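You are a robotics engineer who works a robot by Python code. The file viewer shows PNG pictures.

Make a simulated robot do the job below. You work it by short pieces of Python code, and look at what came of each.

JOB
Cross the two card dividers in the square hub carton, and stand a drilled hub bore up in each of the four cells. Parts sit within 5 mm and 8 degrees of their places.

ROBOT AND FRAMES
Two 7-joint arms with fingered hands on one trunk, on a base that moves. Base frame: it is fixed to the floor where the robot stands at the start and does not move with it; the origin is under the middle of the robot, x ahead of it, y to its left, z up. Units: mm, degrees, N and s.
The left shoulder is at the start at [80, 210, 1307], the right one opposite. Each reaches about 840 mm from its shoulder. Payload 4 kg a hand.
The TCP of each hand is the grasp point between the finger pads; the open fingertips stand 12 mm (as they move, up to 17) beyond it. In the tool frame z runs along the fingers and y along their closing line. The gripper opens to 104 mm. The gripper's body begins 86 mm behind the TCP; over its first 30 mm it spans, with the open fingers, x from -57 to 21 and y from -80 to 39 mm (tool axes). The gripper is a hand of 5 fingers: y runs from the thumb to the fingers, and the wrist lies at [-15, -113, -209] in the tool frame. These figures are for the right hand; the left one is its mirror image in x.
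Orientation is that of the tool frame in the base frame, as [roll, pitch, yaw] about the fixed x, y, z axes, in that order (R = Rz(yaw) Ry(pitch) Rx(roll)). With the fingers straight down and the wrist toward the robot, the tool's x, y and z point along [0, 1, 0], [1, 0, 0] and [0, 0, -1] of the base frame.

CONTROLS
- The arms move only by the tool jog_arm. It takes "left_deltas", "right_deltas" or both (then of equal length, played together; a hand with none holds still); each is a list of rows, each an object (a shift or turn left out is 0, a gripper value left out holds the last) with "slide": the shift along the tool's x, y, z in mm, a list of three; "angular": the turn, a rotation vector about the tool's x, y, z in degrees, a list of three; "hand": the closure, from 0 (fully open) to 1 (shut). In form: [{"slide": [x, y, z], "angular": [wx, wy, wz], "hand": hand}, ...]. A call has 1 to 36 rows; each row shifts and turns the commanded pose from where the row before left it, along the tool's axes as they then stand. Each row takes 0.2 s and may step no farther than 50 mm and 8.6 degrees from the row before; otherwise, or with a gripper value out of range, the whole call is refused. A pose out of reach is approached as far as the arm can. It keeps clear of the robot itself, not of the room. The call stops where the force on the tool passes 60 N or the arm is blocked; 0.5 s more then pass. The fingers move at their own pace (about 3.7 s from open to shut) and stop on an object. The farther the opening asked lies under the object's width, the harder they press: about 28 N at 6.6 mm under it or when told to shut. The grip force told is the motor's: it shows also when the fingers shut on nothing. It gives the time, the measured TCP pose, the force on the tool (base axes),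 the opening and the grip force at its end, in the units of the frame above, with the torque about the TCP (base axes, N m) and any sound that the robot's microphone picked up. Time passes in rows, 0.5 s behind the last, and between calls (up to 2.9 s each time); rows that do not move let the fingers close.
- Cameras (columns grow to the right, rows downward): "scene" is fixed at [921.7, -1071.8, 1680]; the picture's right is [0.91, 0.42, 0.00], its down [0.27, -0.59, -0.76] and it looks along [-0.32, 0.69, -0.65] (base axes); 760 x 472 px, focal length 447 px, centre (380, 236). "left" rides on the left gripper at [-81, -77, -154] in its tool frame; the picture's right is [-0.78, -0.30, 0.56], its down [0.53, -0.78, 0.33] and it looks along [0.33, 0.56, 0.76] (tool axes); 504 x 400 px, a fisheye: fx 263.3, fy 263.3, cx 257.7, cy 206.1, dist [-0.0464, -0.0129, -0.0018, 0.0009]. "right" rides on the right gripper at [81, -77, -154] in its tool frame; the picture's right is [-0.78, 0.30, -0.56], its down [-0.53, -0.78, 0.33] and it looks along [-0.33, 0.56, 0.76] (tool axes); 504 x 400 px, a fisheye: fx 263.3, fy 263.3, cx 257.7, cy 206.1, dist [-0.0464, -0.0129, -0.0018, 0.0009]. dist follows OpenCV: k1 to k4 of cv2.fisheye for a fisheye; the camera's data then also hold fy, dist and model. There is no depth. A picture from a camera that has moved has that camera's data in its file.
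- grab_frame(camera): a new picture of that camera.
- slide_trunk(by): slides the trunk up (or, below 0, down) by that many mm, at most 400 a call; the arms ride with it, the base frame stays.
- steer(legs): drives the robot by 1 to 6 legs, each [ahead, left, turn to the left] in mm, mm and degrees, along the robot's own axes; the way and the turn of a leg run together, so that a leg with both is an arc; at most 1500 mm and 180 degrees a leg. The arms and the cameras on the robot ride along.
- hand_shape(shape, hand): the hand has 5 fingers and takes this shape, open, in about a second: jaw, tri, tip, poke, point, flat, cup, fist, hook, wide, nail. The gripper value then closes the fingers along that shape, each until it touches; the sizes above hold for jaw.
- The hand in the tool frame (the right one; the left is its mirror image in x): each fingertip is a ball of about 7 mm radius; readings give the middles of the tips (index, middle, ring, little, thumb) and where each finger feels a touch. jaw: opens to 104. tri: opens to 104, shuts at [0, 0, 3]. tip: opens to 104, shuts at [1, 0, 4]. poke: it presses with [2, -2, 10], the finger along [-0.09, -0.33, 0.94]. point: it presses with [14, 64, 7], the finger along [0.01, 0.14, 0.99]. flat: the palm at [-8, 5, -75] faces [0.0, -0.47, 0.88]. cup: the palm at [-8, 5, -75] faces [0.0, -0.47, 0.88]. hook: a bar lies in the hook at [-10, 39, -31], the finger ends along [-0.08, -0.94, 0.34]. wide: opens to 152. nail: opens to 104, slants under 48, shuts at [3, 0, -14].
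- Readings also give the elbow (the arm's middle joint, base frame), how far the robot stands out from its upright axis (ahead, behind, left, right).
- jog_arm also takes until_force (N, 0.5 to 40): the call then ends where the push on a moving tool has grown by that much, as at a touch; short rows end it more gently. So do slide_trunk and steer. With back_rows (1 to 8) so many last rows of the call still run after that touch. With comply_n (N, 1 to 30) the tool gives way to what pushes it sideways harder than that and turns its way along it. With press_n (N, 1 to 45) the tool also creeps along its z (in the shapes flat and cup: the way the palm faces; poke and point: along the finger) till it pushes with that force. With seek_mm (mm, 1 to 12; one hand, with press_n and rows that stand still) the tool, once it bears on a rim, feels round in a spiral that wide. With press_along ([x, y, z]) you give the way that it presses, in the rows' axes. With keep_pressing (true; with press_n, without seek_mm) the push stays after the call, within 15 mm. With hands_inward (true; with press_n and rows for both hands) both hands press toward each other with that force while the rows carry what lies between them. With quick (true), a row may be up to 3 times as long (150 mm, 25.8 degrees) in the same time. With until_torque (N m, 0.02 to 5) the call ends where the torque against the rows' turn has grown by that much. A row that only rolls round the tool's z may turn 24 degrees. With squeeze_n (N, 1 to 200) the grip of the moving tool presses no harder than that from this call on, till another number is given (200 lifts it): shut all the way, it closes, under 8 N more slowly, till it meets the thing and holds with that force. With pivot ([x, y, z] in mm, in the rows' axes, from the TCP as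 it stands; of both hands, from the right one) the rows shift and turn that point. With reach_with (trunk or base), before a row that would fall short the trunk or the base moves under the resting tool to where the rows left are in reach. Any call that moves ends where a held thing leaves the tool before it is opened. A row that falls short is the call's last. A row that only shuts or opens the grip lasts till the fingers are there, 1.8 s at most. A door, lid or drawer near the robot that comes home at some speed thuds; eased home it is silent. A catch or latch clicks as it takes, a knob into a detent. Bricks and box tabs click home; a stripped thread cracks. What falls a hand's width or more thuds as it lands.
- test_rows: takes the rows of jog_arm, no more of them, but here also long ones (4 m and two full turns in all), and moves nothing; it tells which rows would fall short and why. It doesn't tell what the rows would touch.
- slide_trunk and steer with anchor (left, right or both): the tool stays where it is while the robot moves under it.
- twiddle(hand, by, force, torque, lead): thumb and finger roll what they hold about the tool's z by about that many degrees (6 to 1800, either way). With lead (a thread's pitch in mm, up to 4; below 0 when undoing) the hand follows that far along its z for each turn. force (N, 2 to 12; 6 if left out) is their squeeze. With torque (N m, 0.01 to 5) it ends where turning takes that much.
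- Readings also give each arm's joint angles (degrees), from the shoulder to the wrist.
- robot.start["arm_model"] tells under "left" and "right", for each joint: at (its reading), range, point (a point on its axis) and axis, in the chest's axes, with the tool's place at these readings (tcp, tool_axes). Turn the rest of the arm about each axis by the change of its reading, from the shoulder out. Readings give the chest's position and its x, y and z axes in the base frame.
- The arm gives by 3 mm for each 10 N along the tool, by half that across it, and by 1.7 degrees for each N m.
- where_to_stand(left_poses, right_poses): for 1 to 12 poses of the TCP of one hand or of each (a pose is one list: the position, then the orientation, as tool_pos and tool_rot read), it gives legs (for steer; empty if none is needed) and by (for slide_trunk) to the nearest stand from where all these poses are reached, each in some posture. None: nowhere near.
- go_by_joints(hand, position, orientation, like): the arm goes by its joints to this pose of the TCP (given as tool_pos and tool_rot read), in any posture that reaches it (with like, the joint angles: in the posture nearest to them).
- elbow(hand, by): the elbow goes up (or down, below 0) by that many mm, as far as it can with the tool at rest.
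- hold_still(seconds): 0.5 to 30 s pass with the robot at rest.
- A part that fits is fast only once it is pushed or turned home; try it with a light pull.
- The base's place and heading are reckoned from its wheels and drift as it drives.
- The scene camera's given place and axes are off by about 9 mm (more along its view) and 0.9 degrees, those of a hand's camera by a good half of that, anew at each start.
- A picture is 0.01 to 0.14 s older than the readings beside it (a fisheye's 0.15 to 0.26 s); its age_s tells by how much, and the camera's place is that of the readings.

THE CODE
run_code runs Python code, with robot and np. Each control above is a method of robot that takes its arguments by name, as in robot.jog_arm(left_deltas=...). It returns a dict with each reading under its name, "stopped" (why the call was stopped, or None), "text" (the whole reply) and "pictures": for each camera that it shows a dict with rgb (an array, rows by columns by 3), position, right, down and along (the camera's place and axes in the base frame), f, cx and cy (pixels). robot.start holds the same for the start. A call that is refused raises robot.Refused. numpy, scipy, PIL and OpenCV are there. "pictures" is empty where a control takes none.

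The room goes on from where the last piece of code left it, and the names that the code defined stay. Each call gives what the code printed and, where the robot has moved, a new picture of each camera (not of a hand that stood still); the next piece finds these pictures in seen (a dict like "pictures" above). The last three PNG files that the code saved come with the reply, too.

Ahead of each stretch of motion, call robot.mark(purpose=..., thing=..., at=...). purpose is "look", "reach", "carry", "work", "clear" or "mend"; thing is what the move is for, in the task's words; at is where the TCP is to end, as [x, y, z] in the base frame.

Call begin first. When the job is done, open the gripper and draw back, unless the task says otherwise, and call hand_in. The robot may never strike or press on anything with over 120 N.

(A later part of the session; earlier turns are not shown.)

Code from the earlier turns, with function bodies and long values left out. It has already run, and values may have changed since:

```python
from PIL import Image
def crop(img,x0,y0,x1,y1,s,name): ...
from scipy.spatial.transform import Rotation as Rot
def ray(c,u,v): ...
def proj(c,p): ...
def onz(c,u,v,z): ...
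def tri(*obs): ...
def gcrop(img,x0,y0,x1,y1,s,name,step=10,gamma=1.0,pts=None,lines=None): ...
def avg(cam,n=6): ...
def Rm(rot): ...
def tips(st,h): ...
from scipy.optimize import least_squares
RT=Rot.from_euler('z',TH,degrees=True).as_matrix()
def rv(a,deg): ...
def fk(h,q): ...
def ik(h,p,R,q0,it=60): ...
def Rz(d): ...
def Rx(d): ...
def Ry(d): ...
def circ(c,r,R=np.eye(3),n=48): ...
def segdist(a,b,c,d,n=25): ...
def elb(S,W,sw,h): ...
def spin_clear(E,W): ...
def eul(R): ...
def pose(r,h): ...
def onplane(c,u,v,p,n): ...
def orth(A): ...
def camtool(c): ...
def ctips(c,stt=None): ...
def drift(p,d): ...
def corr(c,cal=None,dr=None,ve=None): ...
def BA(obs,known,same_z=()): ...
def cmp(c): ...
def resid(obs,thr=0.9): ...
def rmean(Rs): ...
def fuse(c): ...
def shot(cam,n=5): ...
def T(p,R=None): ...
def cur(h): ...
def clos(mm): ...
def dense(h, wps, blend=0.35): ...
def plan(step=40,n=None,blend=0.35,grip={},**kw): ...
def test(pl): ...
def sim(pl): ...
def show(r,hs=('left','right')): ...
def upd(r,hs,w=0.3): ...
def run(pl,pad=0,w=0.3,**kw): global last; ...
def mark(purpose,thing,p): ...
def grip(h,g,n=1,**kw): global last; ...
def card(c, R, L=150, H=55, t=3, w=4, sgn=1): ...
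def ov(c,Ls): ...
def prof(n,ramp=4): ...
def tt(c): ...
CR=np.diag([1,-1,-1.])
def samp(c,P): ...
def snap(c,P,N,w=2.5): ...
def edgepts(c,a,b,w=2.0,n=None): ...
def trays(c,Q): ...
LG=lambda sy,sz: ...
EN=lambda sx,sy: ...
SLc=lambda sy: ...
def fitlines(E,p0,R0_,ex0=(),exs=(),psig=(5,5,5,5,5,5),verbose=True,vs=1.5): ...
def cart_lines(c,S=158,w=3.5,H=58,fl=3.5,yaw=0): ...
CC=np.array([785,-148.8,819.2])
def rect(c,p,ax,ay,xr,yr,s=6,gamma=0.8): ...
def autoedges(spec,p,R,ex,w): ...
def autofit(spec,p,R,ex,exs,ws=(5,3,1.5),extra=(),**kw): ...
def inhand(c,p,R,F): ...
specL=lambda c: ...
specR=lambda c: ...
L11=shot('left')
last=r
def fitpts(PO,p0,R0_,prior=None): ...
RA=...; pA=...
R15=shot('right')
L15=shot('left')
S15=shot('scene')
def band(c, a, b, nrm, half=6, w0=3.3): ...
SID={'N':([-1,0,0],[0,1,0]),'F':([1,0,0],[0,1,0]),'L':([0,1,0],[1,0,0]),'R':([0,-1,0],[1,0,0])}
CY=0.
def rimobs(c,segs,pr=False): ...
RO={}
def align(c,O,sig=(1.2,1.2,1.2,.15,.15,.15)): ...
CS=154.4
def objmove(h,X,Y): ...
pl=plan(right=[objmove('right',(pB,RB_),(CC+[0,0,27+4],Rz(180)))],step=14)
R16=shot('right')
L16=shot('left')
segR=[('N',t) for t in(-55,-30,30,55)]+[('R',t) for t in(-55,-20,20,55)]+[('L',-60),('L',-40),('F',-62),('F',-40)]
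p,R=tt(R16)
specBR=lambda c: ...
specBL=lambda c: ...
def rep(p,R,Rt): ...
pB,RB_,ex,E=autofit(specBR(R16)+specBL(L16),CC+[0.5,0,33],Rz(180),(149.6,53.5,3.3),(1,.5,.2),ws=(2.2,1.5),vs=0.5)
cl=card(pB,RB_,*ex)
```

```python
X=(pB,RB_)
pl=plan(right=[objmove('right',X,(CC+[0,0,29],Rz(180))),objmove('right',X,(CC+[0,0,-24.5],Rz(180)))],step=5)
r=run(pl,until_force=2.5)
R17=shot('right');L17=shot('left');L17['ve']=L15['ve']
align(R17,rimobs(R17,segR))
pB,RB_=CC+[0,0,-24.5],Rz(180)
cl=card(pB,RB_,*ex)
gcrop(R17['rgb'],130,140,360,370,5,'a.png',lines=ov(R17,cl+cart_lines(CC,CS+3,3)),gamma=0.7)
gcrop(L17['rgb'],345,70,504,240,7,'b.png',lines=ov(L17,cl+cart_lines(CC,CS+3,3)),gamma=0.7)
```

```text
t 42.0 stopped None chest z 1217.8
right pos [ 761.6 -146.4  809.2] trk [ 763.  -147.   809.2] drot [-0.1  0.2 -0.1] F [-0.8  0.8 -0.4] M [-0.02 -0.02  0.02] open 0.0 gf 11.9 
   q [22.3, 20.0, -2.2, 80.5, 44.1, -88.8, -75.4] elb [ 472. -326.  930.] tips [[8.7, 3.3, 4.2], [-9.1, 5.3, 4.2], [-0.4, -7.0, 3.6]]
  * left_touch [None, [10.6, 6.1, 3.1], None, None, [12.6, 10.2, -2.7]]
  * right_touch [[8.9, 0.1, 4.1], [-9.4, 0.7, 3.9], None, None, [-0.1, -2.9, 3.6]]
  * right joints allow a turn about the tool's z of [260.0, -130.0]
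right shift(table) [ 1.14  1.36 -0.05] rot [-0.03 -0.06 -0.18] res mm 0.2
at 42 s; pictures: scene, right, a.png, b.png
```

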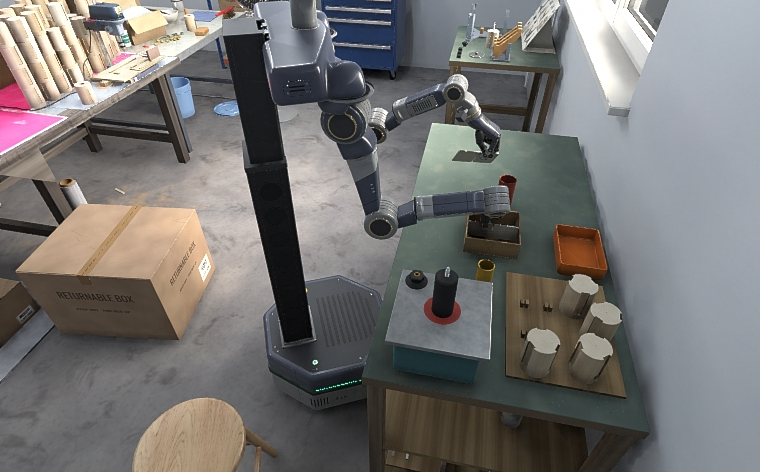

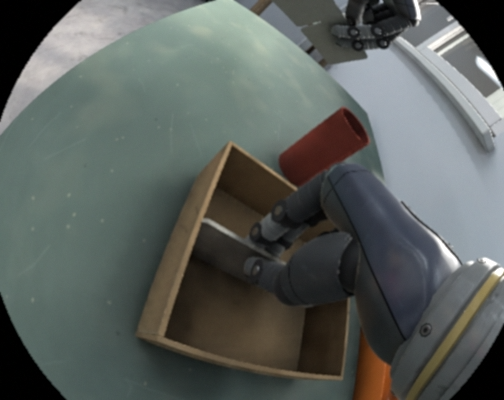

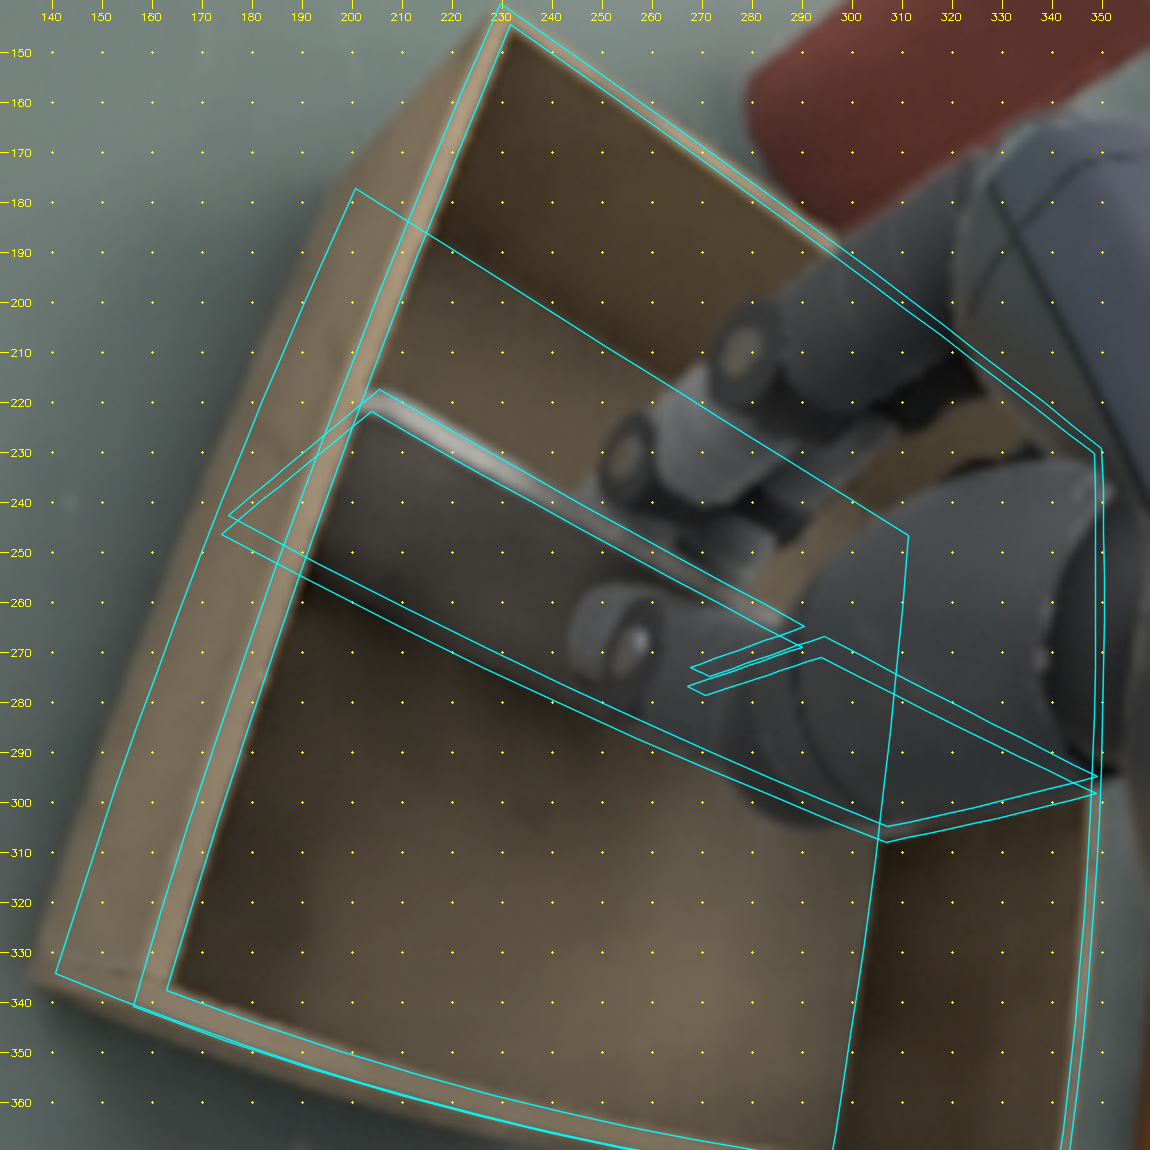

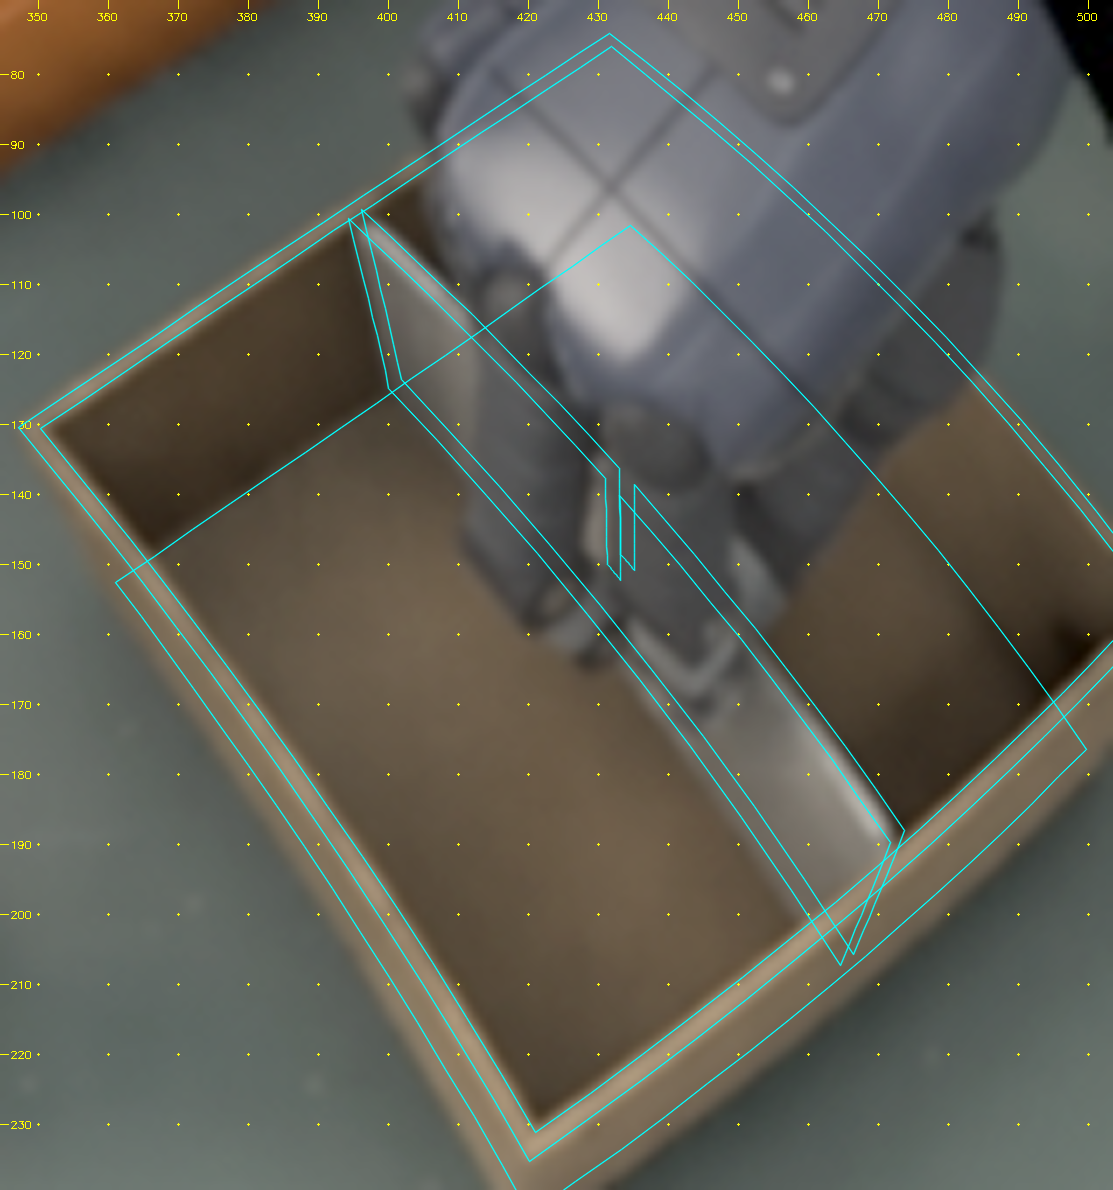

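```python
specBR2=lambda c:[(c,LG(-1,1),[(42,68)]),(c,LG(1,1),[(42,68)]),(c,LG(1,-1),[(8,50)])]
specBL2=lambda c:[(c,LG(-1,-1),[(20,62),(-70,-58)]),(c,LG(1,1),[(45,70),(-68,-48)]),(c,EN(-1,-1),[(-18,20)])]
def autoedges(spec,p,R,ex,w,gm=1.2):
    E=[]
    for c,fn,rngs in spec:
        a,d=fn(*ex);a=np.array(a,float);d=np.array(d,float)
        ts=np.concatenate([np.arange(t0,t1+.1,3.) for t0,t1 in rngs])
        P3=p+(a+ts[:,None]*d)@R.T;cc=corr(c)
        P=proj(cc,P3@RT.T);P2=proj(cc,(P3+R@d)@RT.T);Tn=P2-P;Tn/=np.linalg.norm(Tn,axis=1)[:,None]
        Q,g,ok=snap(c,P,np.stack([-Tn[:,1],Tn[:,0]],1),w);ok&=g>gm
        if ok.sum()>=2:E.append((c,Q[ok],fn))
    return E
pB,RB_,ex,E=autofit(specBR2(R17)+specBL2(L17),CC+[0,0.5,-25],Rz(180),(149.4,53.2,3.4),(.3,.5,.2),ws=(2.2,1.5),vs=0.5)
rep(pB,RB_,Rz(180));inhand(R17,pB,RB_,CR)
cl=card(pB,RB_,*ex)
gcrop(L17['rgb'],380,90,490,220,7,'b.png',lines=ov(L17,cl),gamma=0.7,pts=np.vstack([e[1] for e in E if e[0] is L17]))
gcrop(R17['rgb'],180,200,300,300,8,'a.png',gamma=0.6,pts=np.vstack([e[1] for e in E if e[0] is R17]))
```

```text
fit [0.03, -0.0, 0.02, 0.01, 0.03, 0.01, 149.4, 53.02, 3.46, 0.0, 0.03, 0.01] 
 sd [1.01, 0.33, 0.64, 0.2, 0.39, 0.18, 0.3, 0.33, 0.11, 0.5, 0.49, 0.5] 
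 res [(0.04, 0.16), (-0.03, 0.14), (0.03, 0.24), (-0.05, 0.26), (0.02, 0.12), (0.01, 0.13)]
off [  0.18   0.62 -25.54] rot [ 0.99 -0.13 -1.05]
in hand [-24.06  -1.47  16.71] [ 6.45  1.18 -2.77]
at 42 s; pictures: b.png, a.png
```

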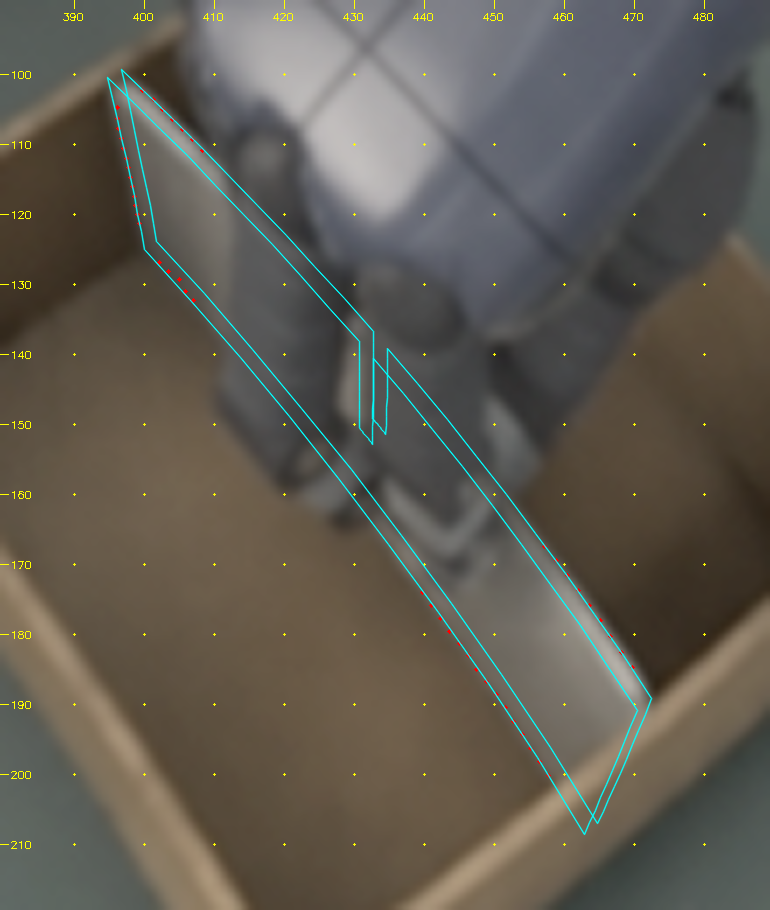

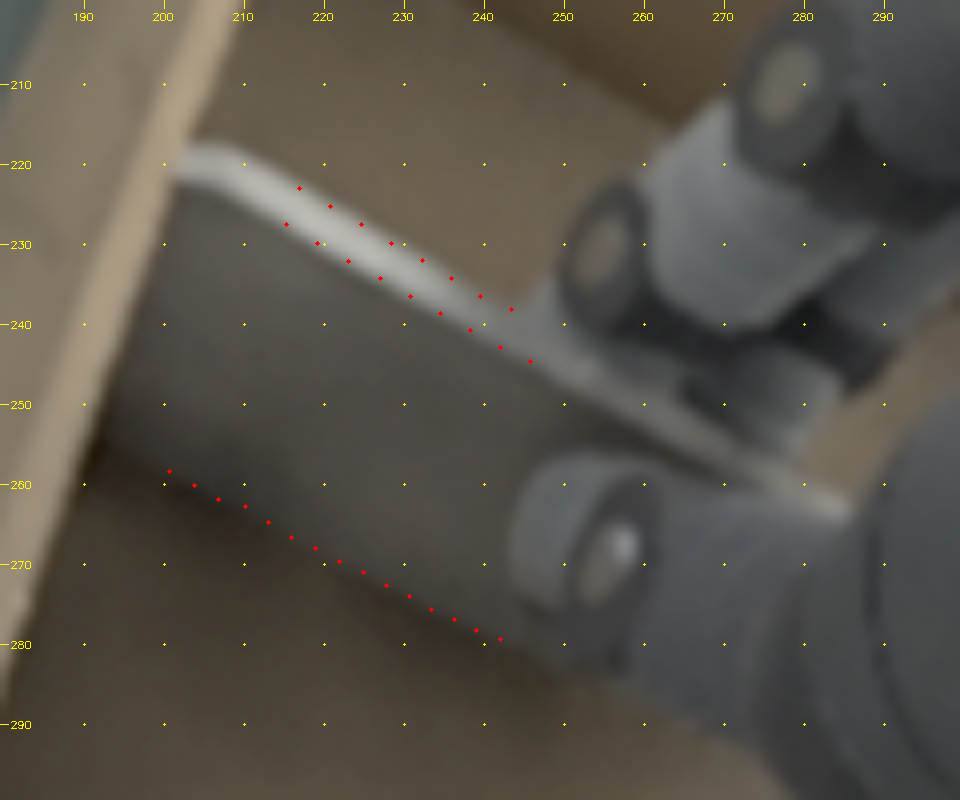

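```python
X=(pB,RB_)
pl=plan(right=[objmove('right',X,(CC+[0.2,0,-27],Rz(180))),objmove('right',X,(CC+[0.2,0,-33],Rz(180)))],n=18,blend=0.01)
print([round(float(p[2]),1) for p,R in pl['right'][1]])
r=run(pl,until_force=1.5)
R18=shot('right');L18=shot('left');L18['ve']=L15['ve']
align(R18,rimobs(R18,segR))
pB,RB_,ex,E=autofit(specBR2(R18)+specBL2(L18),CC+[0,0,-28.5],Rz(180),(149.4,53.2,3.4),(.3,.5,.2),ws=(2.2,1.5),vs=0.5)
rep(pB,RB_,Rz(180));inhand(R18,pB,RB_,CR)
cl=card(pB,RB_,*ex)
gcrop(L18['rgb'],380,90,490,220,7,'b.png',lines=ov(L18,cl),gamma=0.7,pts=np.vstack([e[1] for e in E if e[0] is L18]))
gcrop(R18['rgb'],180,200,300,300,8,'a.png',gamma=0.6,pts=np.vstack([e[1] for e in E if e[0] is R18]))
```

```text
[809.2, 809.1, 809.0, 808.8, 808.7, 808.5, 808.3, 808.1, 808.0, 807.8, 806.9, 805.9, 804.8, 803.8, 802.9, 802.3, 801.9, 801.8]
t 44.8 stopped stopped in row 11 (right hand): the force on the tool changed by as much as was asked; the commanded pose now lies on the row's line, as far along as the tool got chest z 1217.8
right pos [ 762.2 -146.1  808.4] trk [ 762.6 -147.6  801.8] drot [ 0.2  0.2 -0.2] F [ 0.  -0.7 -0.2] M [0.02 0.01 0.02] open 0.0 gf 11.9 
   q [22.3, 20.7, -2.5, 79.8, 43.6, -89.6, -75.8] elb [ 474. -325.  930.] tips [[8.7, 3.3, 4.2], [-10.2, 5.0, 3.5], [-0.4, -7.0, 3.6]]
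  * left_touch [None, [10.2, 5.1, 2.9], None, None, [13.0, 9.8, -3.0]]
  * right_touch [[9.4, -1.0, 3.9], [-10.1, -0.1, 2.7], None, None, [0.7, -3.4, 3.0]]
  * right joints allow a turn about the tool's z of [260.0, -130.0]
  * stopped in row 11 (right hand) the force on the tool changed by as much as was asked; the commanded pose now lies on the row's line, as far along as the tool got
right shift(table) [ 0.99  1.08 -0.08] rot [-0.13 -0.09 -0.21] res mm 0.27
fit [-0.35, 0.05, -0.06, -0.17, -0.22, -0.14, 149.4, 52.45, 3.42, -0.0, 0.1, 0.01] 
 sd [1.0, 0.34, 0.66, 0.2, 0.38, 0.18, 0.3, 0.4, 0.11, 0.5, 0.51, 0.5] 
 res [(0.03, 0.07), (-0.05, 0.12), (0.06, 0.3), (-0.15, 0.46), (0.05, 0.15), (0.0, 0.13)]
off [  0.45  -0.31 -26.21] rot [ 1.05  0.13 -0.76]
in hand [-24.    -2.28  16.07] [ 5.73  1.23 -2.05]
at 45 s; pictures: scene, b.png, a.png
```

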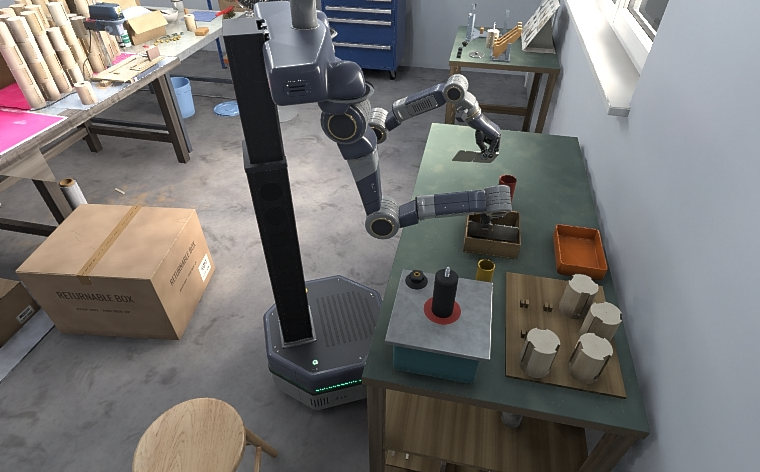

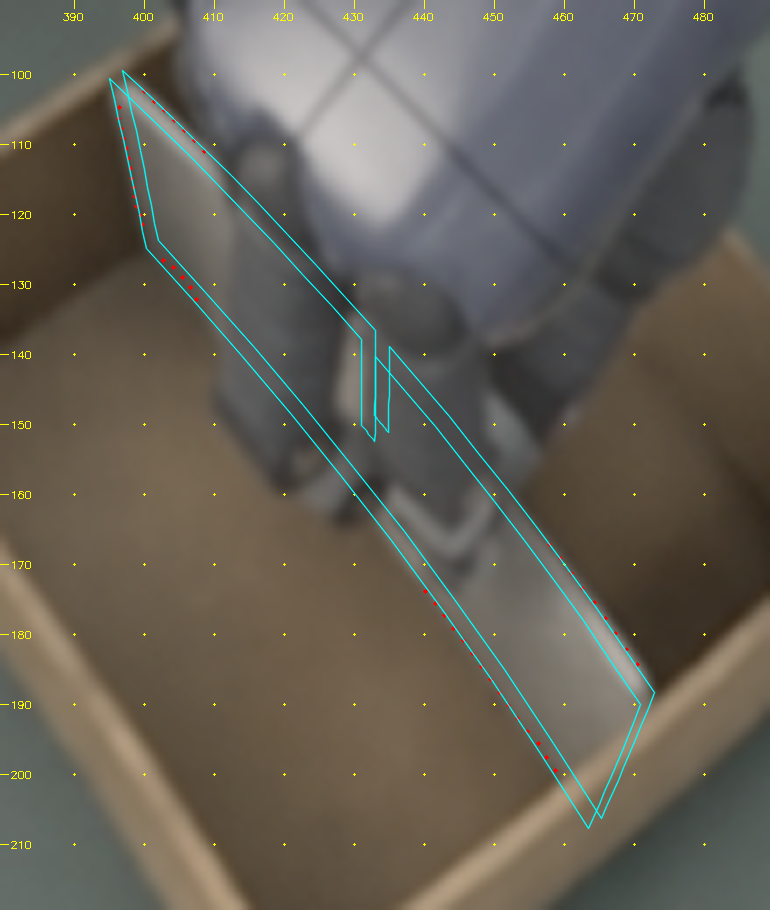

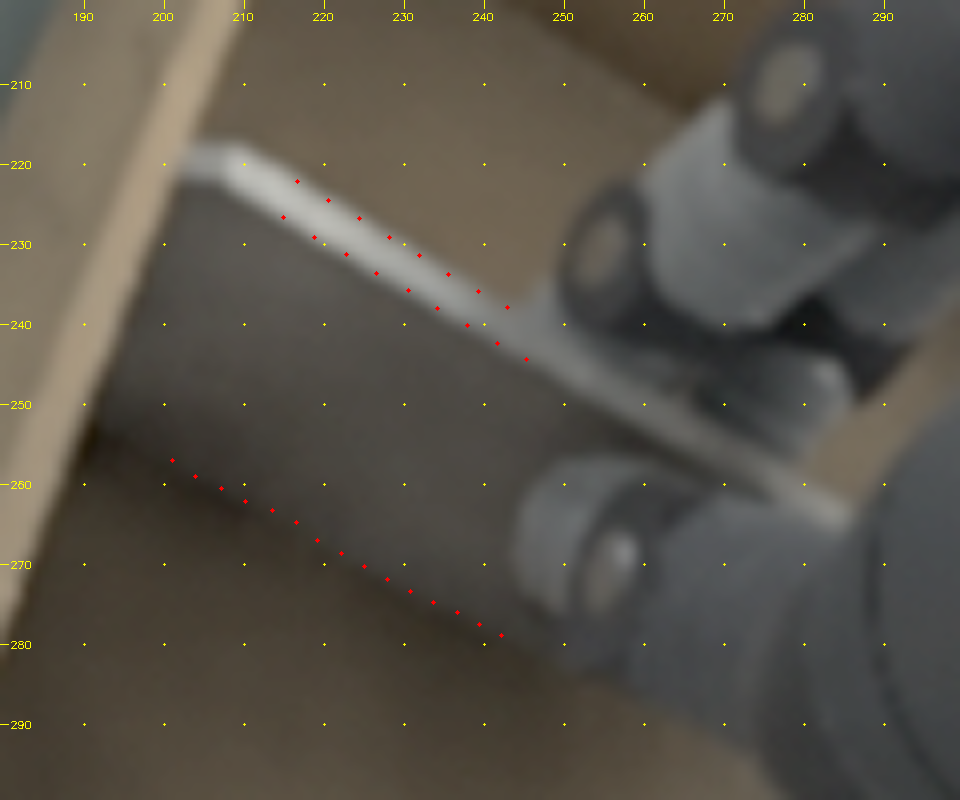

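```python
mark('clear','second card divider',cur('right')[0]+[0,0,60])
r=grip('right',clos(14),n=2)
R19=shot('right');L19=shot('left');L19['ve']=L15['ve']
align(R19,rimobs(R19,segR))
pB,RB_,ex,E=autofit(specBR2(R19)+specBL2(L19),pB,RB_,(149.4,53.2,3.4),(.3,.5,.2),ws=(2.2,1.5),vs=0.5)
rep(pB,RB_,Rz(180));inhand(R19,pB,RB_,CR)
cl=card(pB,RB_,*ex)
gcrop(L19['rgb'],380,90,490,220,7,'b.png',lines=ov(L19,cl),gamma=0.7,pts=np.vstack([e[1] for e in E if e[0] is L19]))
gcrop(R19['rgb'],180,200,300,300,8,'a.png',gamma=0.6,pts=np.vstack([e[1] for e in E if e[0] is R19]))
```

```text
t 46.5 stopped None chest z 1217.8
right pos [ 762.2 -146.1  808.3] trk [ 762.2 -146.1  808.4] drot [-0.  0.  0.] F [-0.1  0.1 -0.1] M [0.   0.02 0.02] open 13.5 gf 0.1 
   q [22.3, 20.7, -2.6, 79.8, 43.6, -89.6, -75.9] elb [ 474. -325.  930.] tips [[8.3, 14.0, 5.4], [-8.6, 14.6, 4.5], [0.1, -14.8, 2.7]]
  * left_mean force [-0.03, -0.19, 0.0]
  * left_touch [None, [11.2, 5.6, 3.0], None, None, [13.2, 10.5, -3.3]]
  * right_mean force [0.07, 0.07, 0.02]
  * right joints allow a turn about the tool's z of [260.0, -130.0]
right shift(table) [0.94 1.05 0.08] rot [-0.15 -0.09 -0.22] res mm 0.25
fit [0.01, -0.0, 0.01, -0.01, -0.0, 0.0, 149.4, 52.23, 3.4, 0.0, 0.12, -0.0] 
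 sd [1.04, 0.35, 0.67, 0.21, 0.42, 0.19, 0.3, 0.44, 0.11, 0.5, 0.51, 0.5] 
 res [(0.03, 0.1), (-0.03, 0.2), (0.09, 0.66), (-0.12, 0.42), (0.07, 0.26), (0.0, 0.13)]
off [  0.9    0.11 -26.35] rot [ 0.26  0.3  -0.77]
in hand [-24.42  -1.86  16.17] [ 6.52  1.4  -2.03]
at 46 s; pictures: scene, right, b.png, a.png
```

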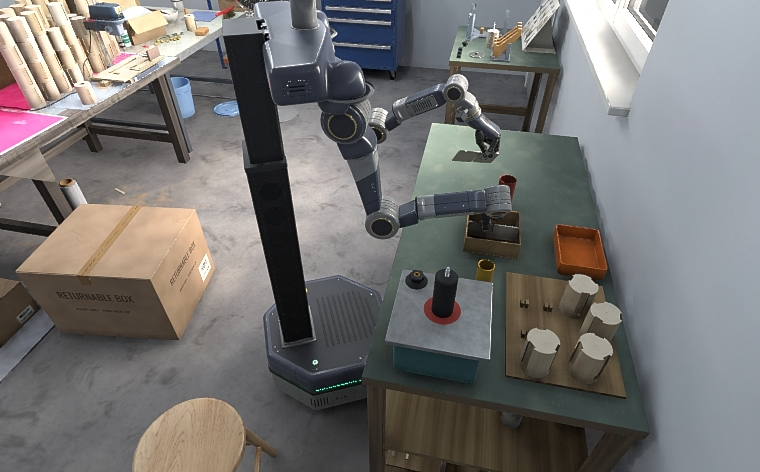

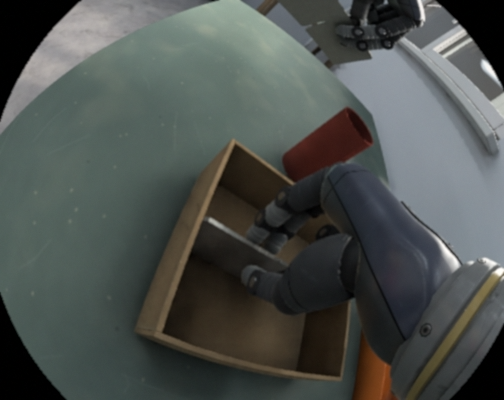

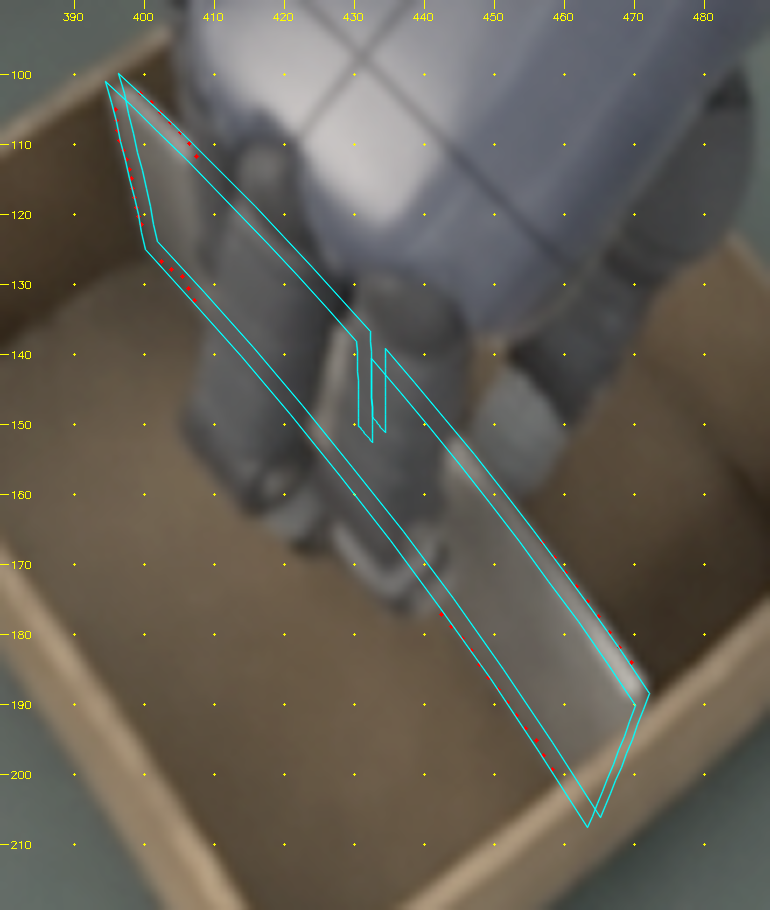

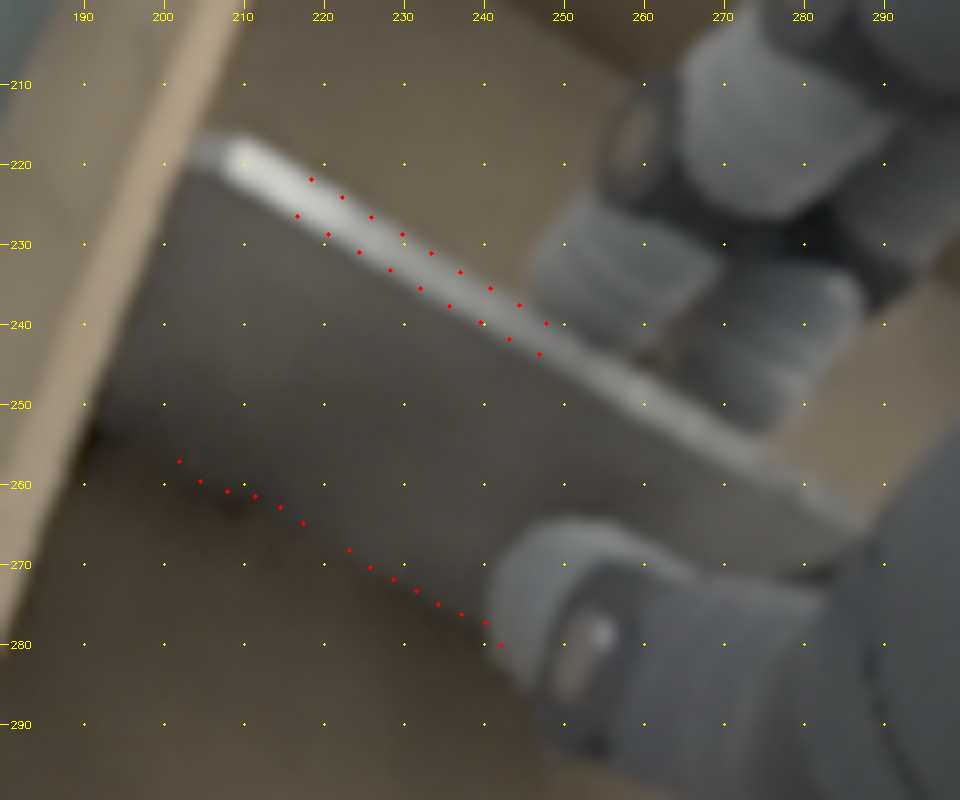

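```python
BP=(pB.copy(),RB_.copy())
E=[(L16,edgepts(L16,(240,266),(332,369)),LG(1,-1)),(L16,np.array([[262,278.5],[290,308],[320,338.5]]),LG(-1,1)),
(R16,np.vstack([edgepts(R16,(224,29.5),(260,56.5)),edgepts(R16,(270,64.5),(296,87))]),LG(-1,1)),(R16,edgepts(R16,(223,21.5),(232,16.5)),EN(1,1)),(R16,edgepts(R16,(304,89),(331,84)),EN(-1,-1)),(R16,np.array([[268,8],[282,22.5],[302,44]]),LG(-1,-1)),(R16,np.array([[267,59.5],[282,53.7]]),SLc(0))]
pA,RA,ex_=fitlines(E,pA,RA,(149.4,53.2,3.2),(1,.5,.1),psig=(50,)*6,vs=1)
p,R=tt(L16);A_in=(R.T@(pA-p),R.T@RA)
print(A_in[0],'\n',A_in[1].round(2),'pinch in card',RA.T@(p+R@[12,8,0]-pA),'tips',[(RA.T@(p+R@t-pA)).round(0) for t in last['left_fingertips']])
cl=card(pA,RA,*ex_)
gcrop(R16['rgb'],210,0,400,110,6,'c.png',lines=ov(R16,cl),gamma=0.7)
gcrop(L19['rgb'],190,190,370,390,5,'a.png',gamma=0.7,lines=ov(L19,cl))
Image.fromarray(np.vstack([rect(c,pA,RA[:,0],RA[:,2],(-90,90),(-35,35)) for c in (R15,R16)])).save('b.png')
```

```text
fit [13.64, -1.98, -7.38, -0.27, 0.18, -0.12, 148.3, 50.27, 3.26, 0.49, -1.82, -0.12] 
 sd [1.52, 0.13, 1.32, 0.27, 0.27, 0.13, 1.35, 0.7, 0.12, 1.17, 2.13, 1.01] 
 res [(0.02, 0.17), (-0.11, 0.14), (0.05, 0.17), (-0.29, 0.5), (0.02, 1.0), (-0.16, 0.64), (0.44, 0.38)]
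[ -2.51601511 -26.02078642   2.672354  ] 
 [[-0.45  0.88  0.16]
 [-0.86 -0.39 -0.32]
 [-0.22 -0.29  0.93]] pinch in card [-35.36681066   0.3159237  -11.15163554] tips [array([-14.,  -9., -12.]), array([-34.,  -5.,  -8.]), array([-16.,  35., -65.]), array([-18.,  49., -69.]), array([-36.,   6., -15.])]
at 46 s; pictures: c.png, a.png, b.png
```

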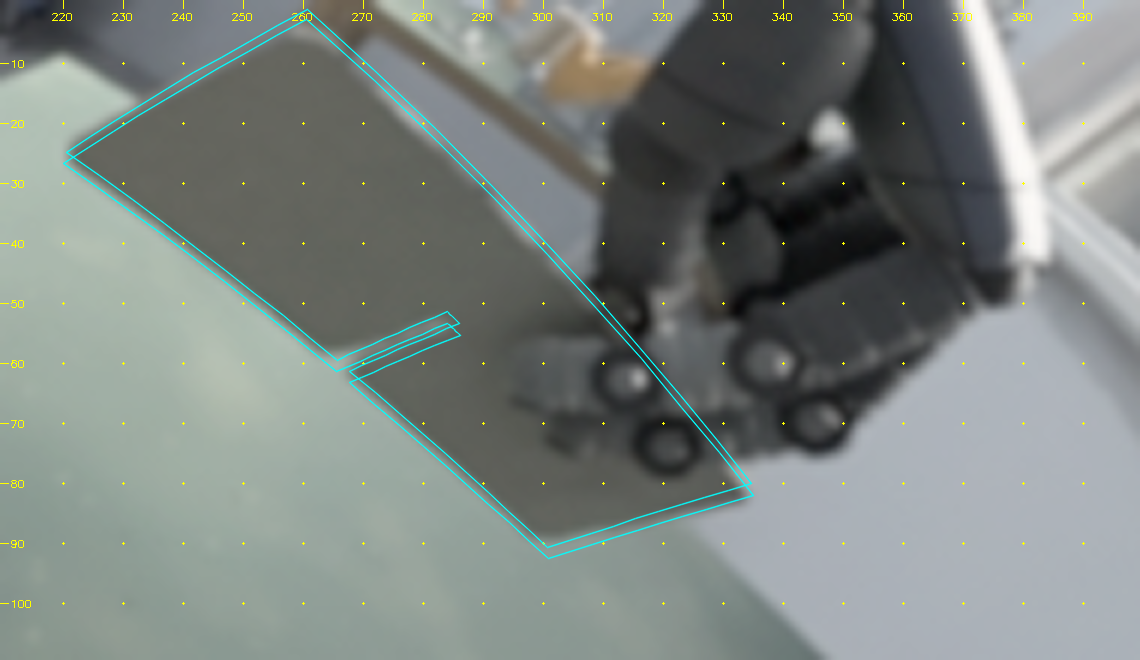

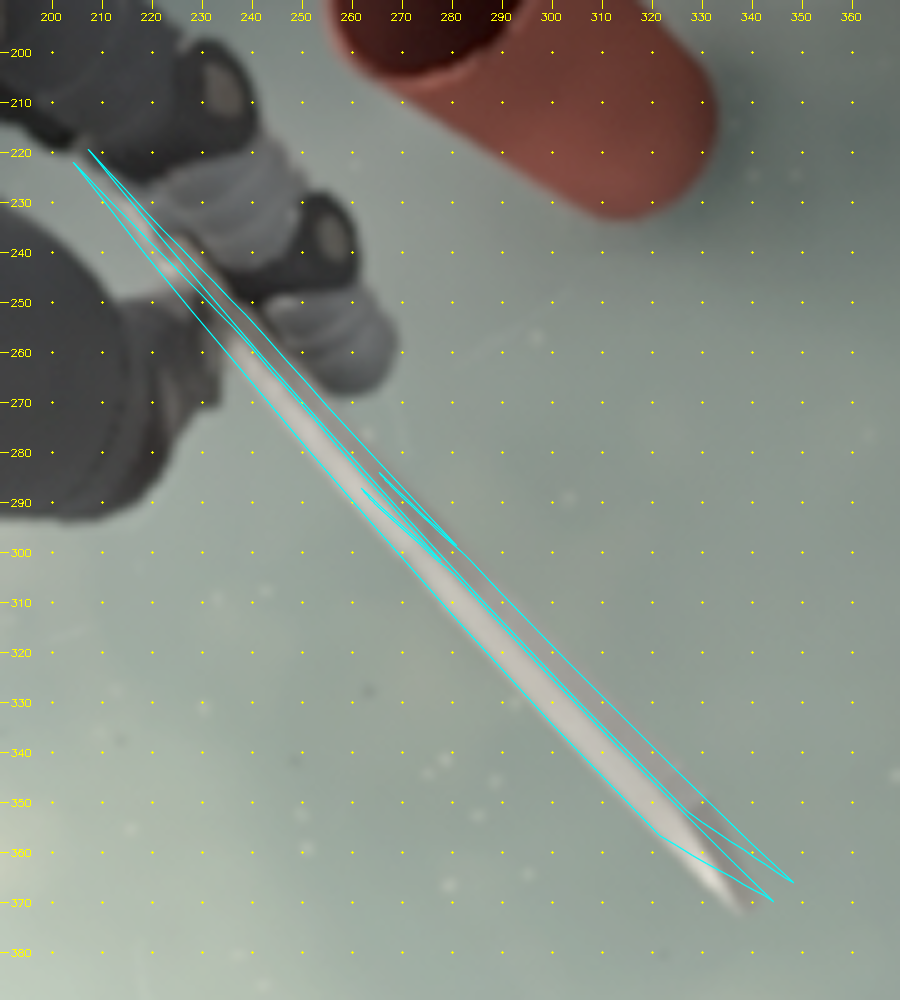

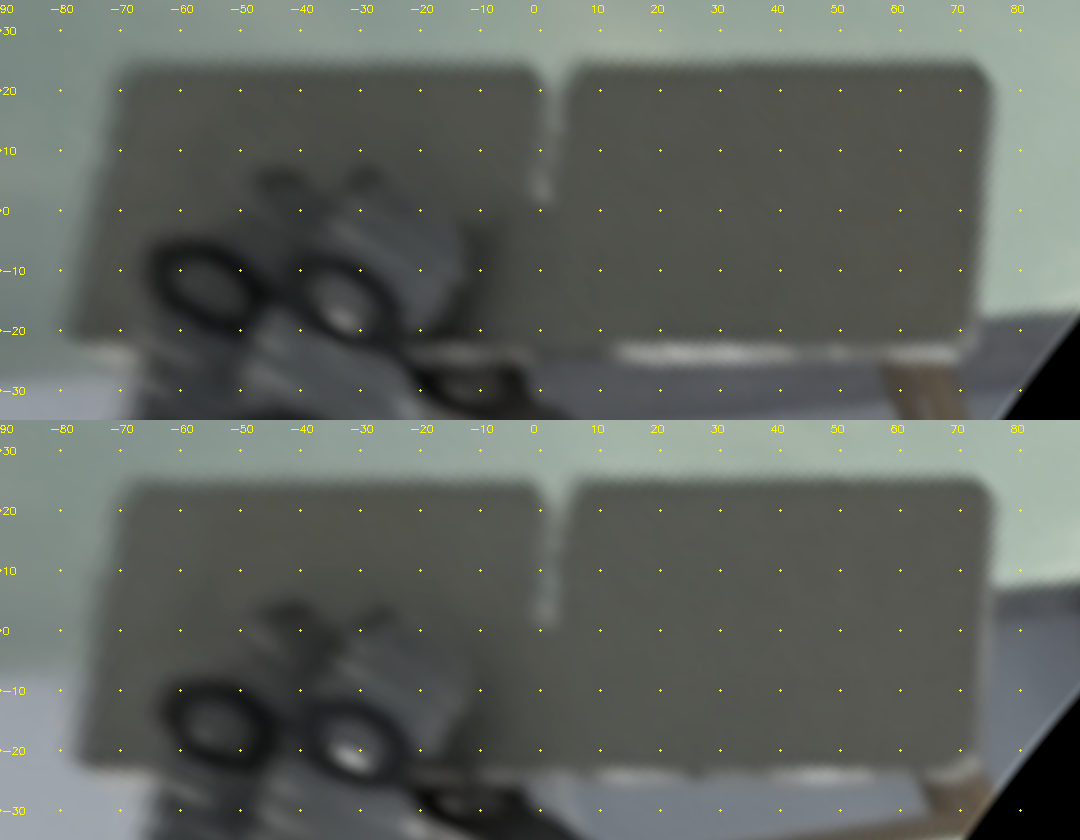

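```python
E[0]=(L16,edgepts(L16,(240,266),(295,328)),LG(1,1));E[1]=(L16,np.array([[262,278.5],[290,308],[320,338.5]]),LG(-1,-1))
E2=[(R15,np.zeros((0,2)),None)]
pA2,RA2,ex_=fitlines(E,pA,RA,(149.4,53.2,3.2),(1,.5,.1),psig=(50,)*6,vs=1)
p,R=tt(L16);A_in=(R.T@(pA2-p),R.T@RA2)
print(A_in[0],'\n',A_in[1].round(2),'pinch in card',RA2.T@(p+R@[12,8,0]-pA2),'tips',[(RA2.T@(p+R@t-pA2)).round(0) for t in last['left_fingertips']])
cl=card(pA2,RA2,*ex_)
gcrop(R16['rgb'],210,0,400,110,6,'c.png',lines=ov(R16,cl),gamma=0.7)
im=np.clip((L19['rgb'].astype(float)-70)*2.6,0,255).astype(np.uint8)
gcrop(im,220,240,360,390,7,'a.png',step=10)
Image.fromarray(np.vstack([rect(c,pA2,RA2[:,0],RA2[:,2],(-90,90),(-35,35)) for c in (R15,R16)])).save('b.png')
print(proj(corr(L16),np.array([RT@(pA2+RA2@[75,y,z]) for z in(-27,27) for y in(-1.5,1.5)])))
```

```text
fit [-0.83, 1.23, 0.51, -6.65, 0.04, -0.19, 147.39, 53.59, 3.2, 0.13, -0.3, -0.1] 
 sd [1.33, 0.11, 1.19, 0.22, 0.26, 0.14, 0.87, 0.4, 0.1, 1.0, 1.01, 0.99] 
 res [(-0.01, 0.18), (-0.01, 0.06), (-0.02, 0.12), (-0.1, 0.27), (0.05, 0.19), (0.15, 0.67), (-0.05, 0.3)]
[ -0.97939369 -25.94504915   2.98257979] 
 [[-0.46  0.85  0.26]
 [-0.86 -0.35 -0.37]
 [-0.22 -0.39  0.89]] pinch in card [-34.52615022   0.33193326 -11.72440087] tips [array([-13.,  -8., -13.]), array([-33.,  -5.,  -9.]), array([-16.,  41., -61.]), array([-17.,  55., -63.]), array([-35.,   7., -15.])]
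[[329.66221996 348.10248466]
 [324.44997718 352.57986982]
 [343.71903603 371.06653873]
 [340.02732893 374.23356783]]
at 46 s; pictures: c.png, a.png, b.png
```

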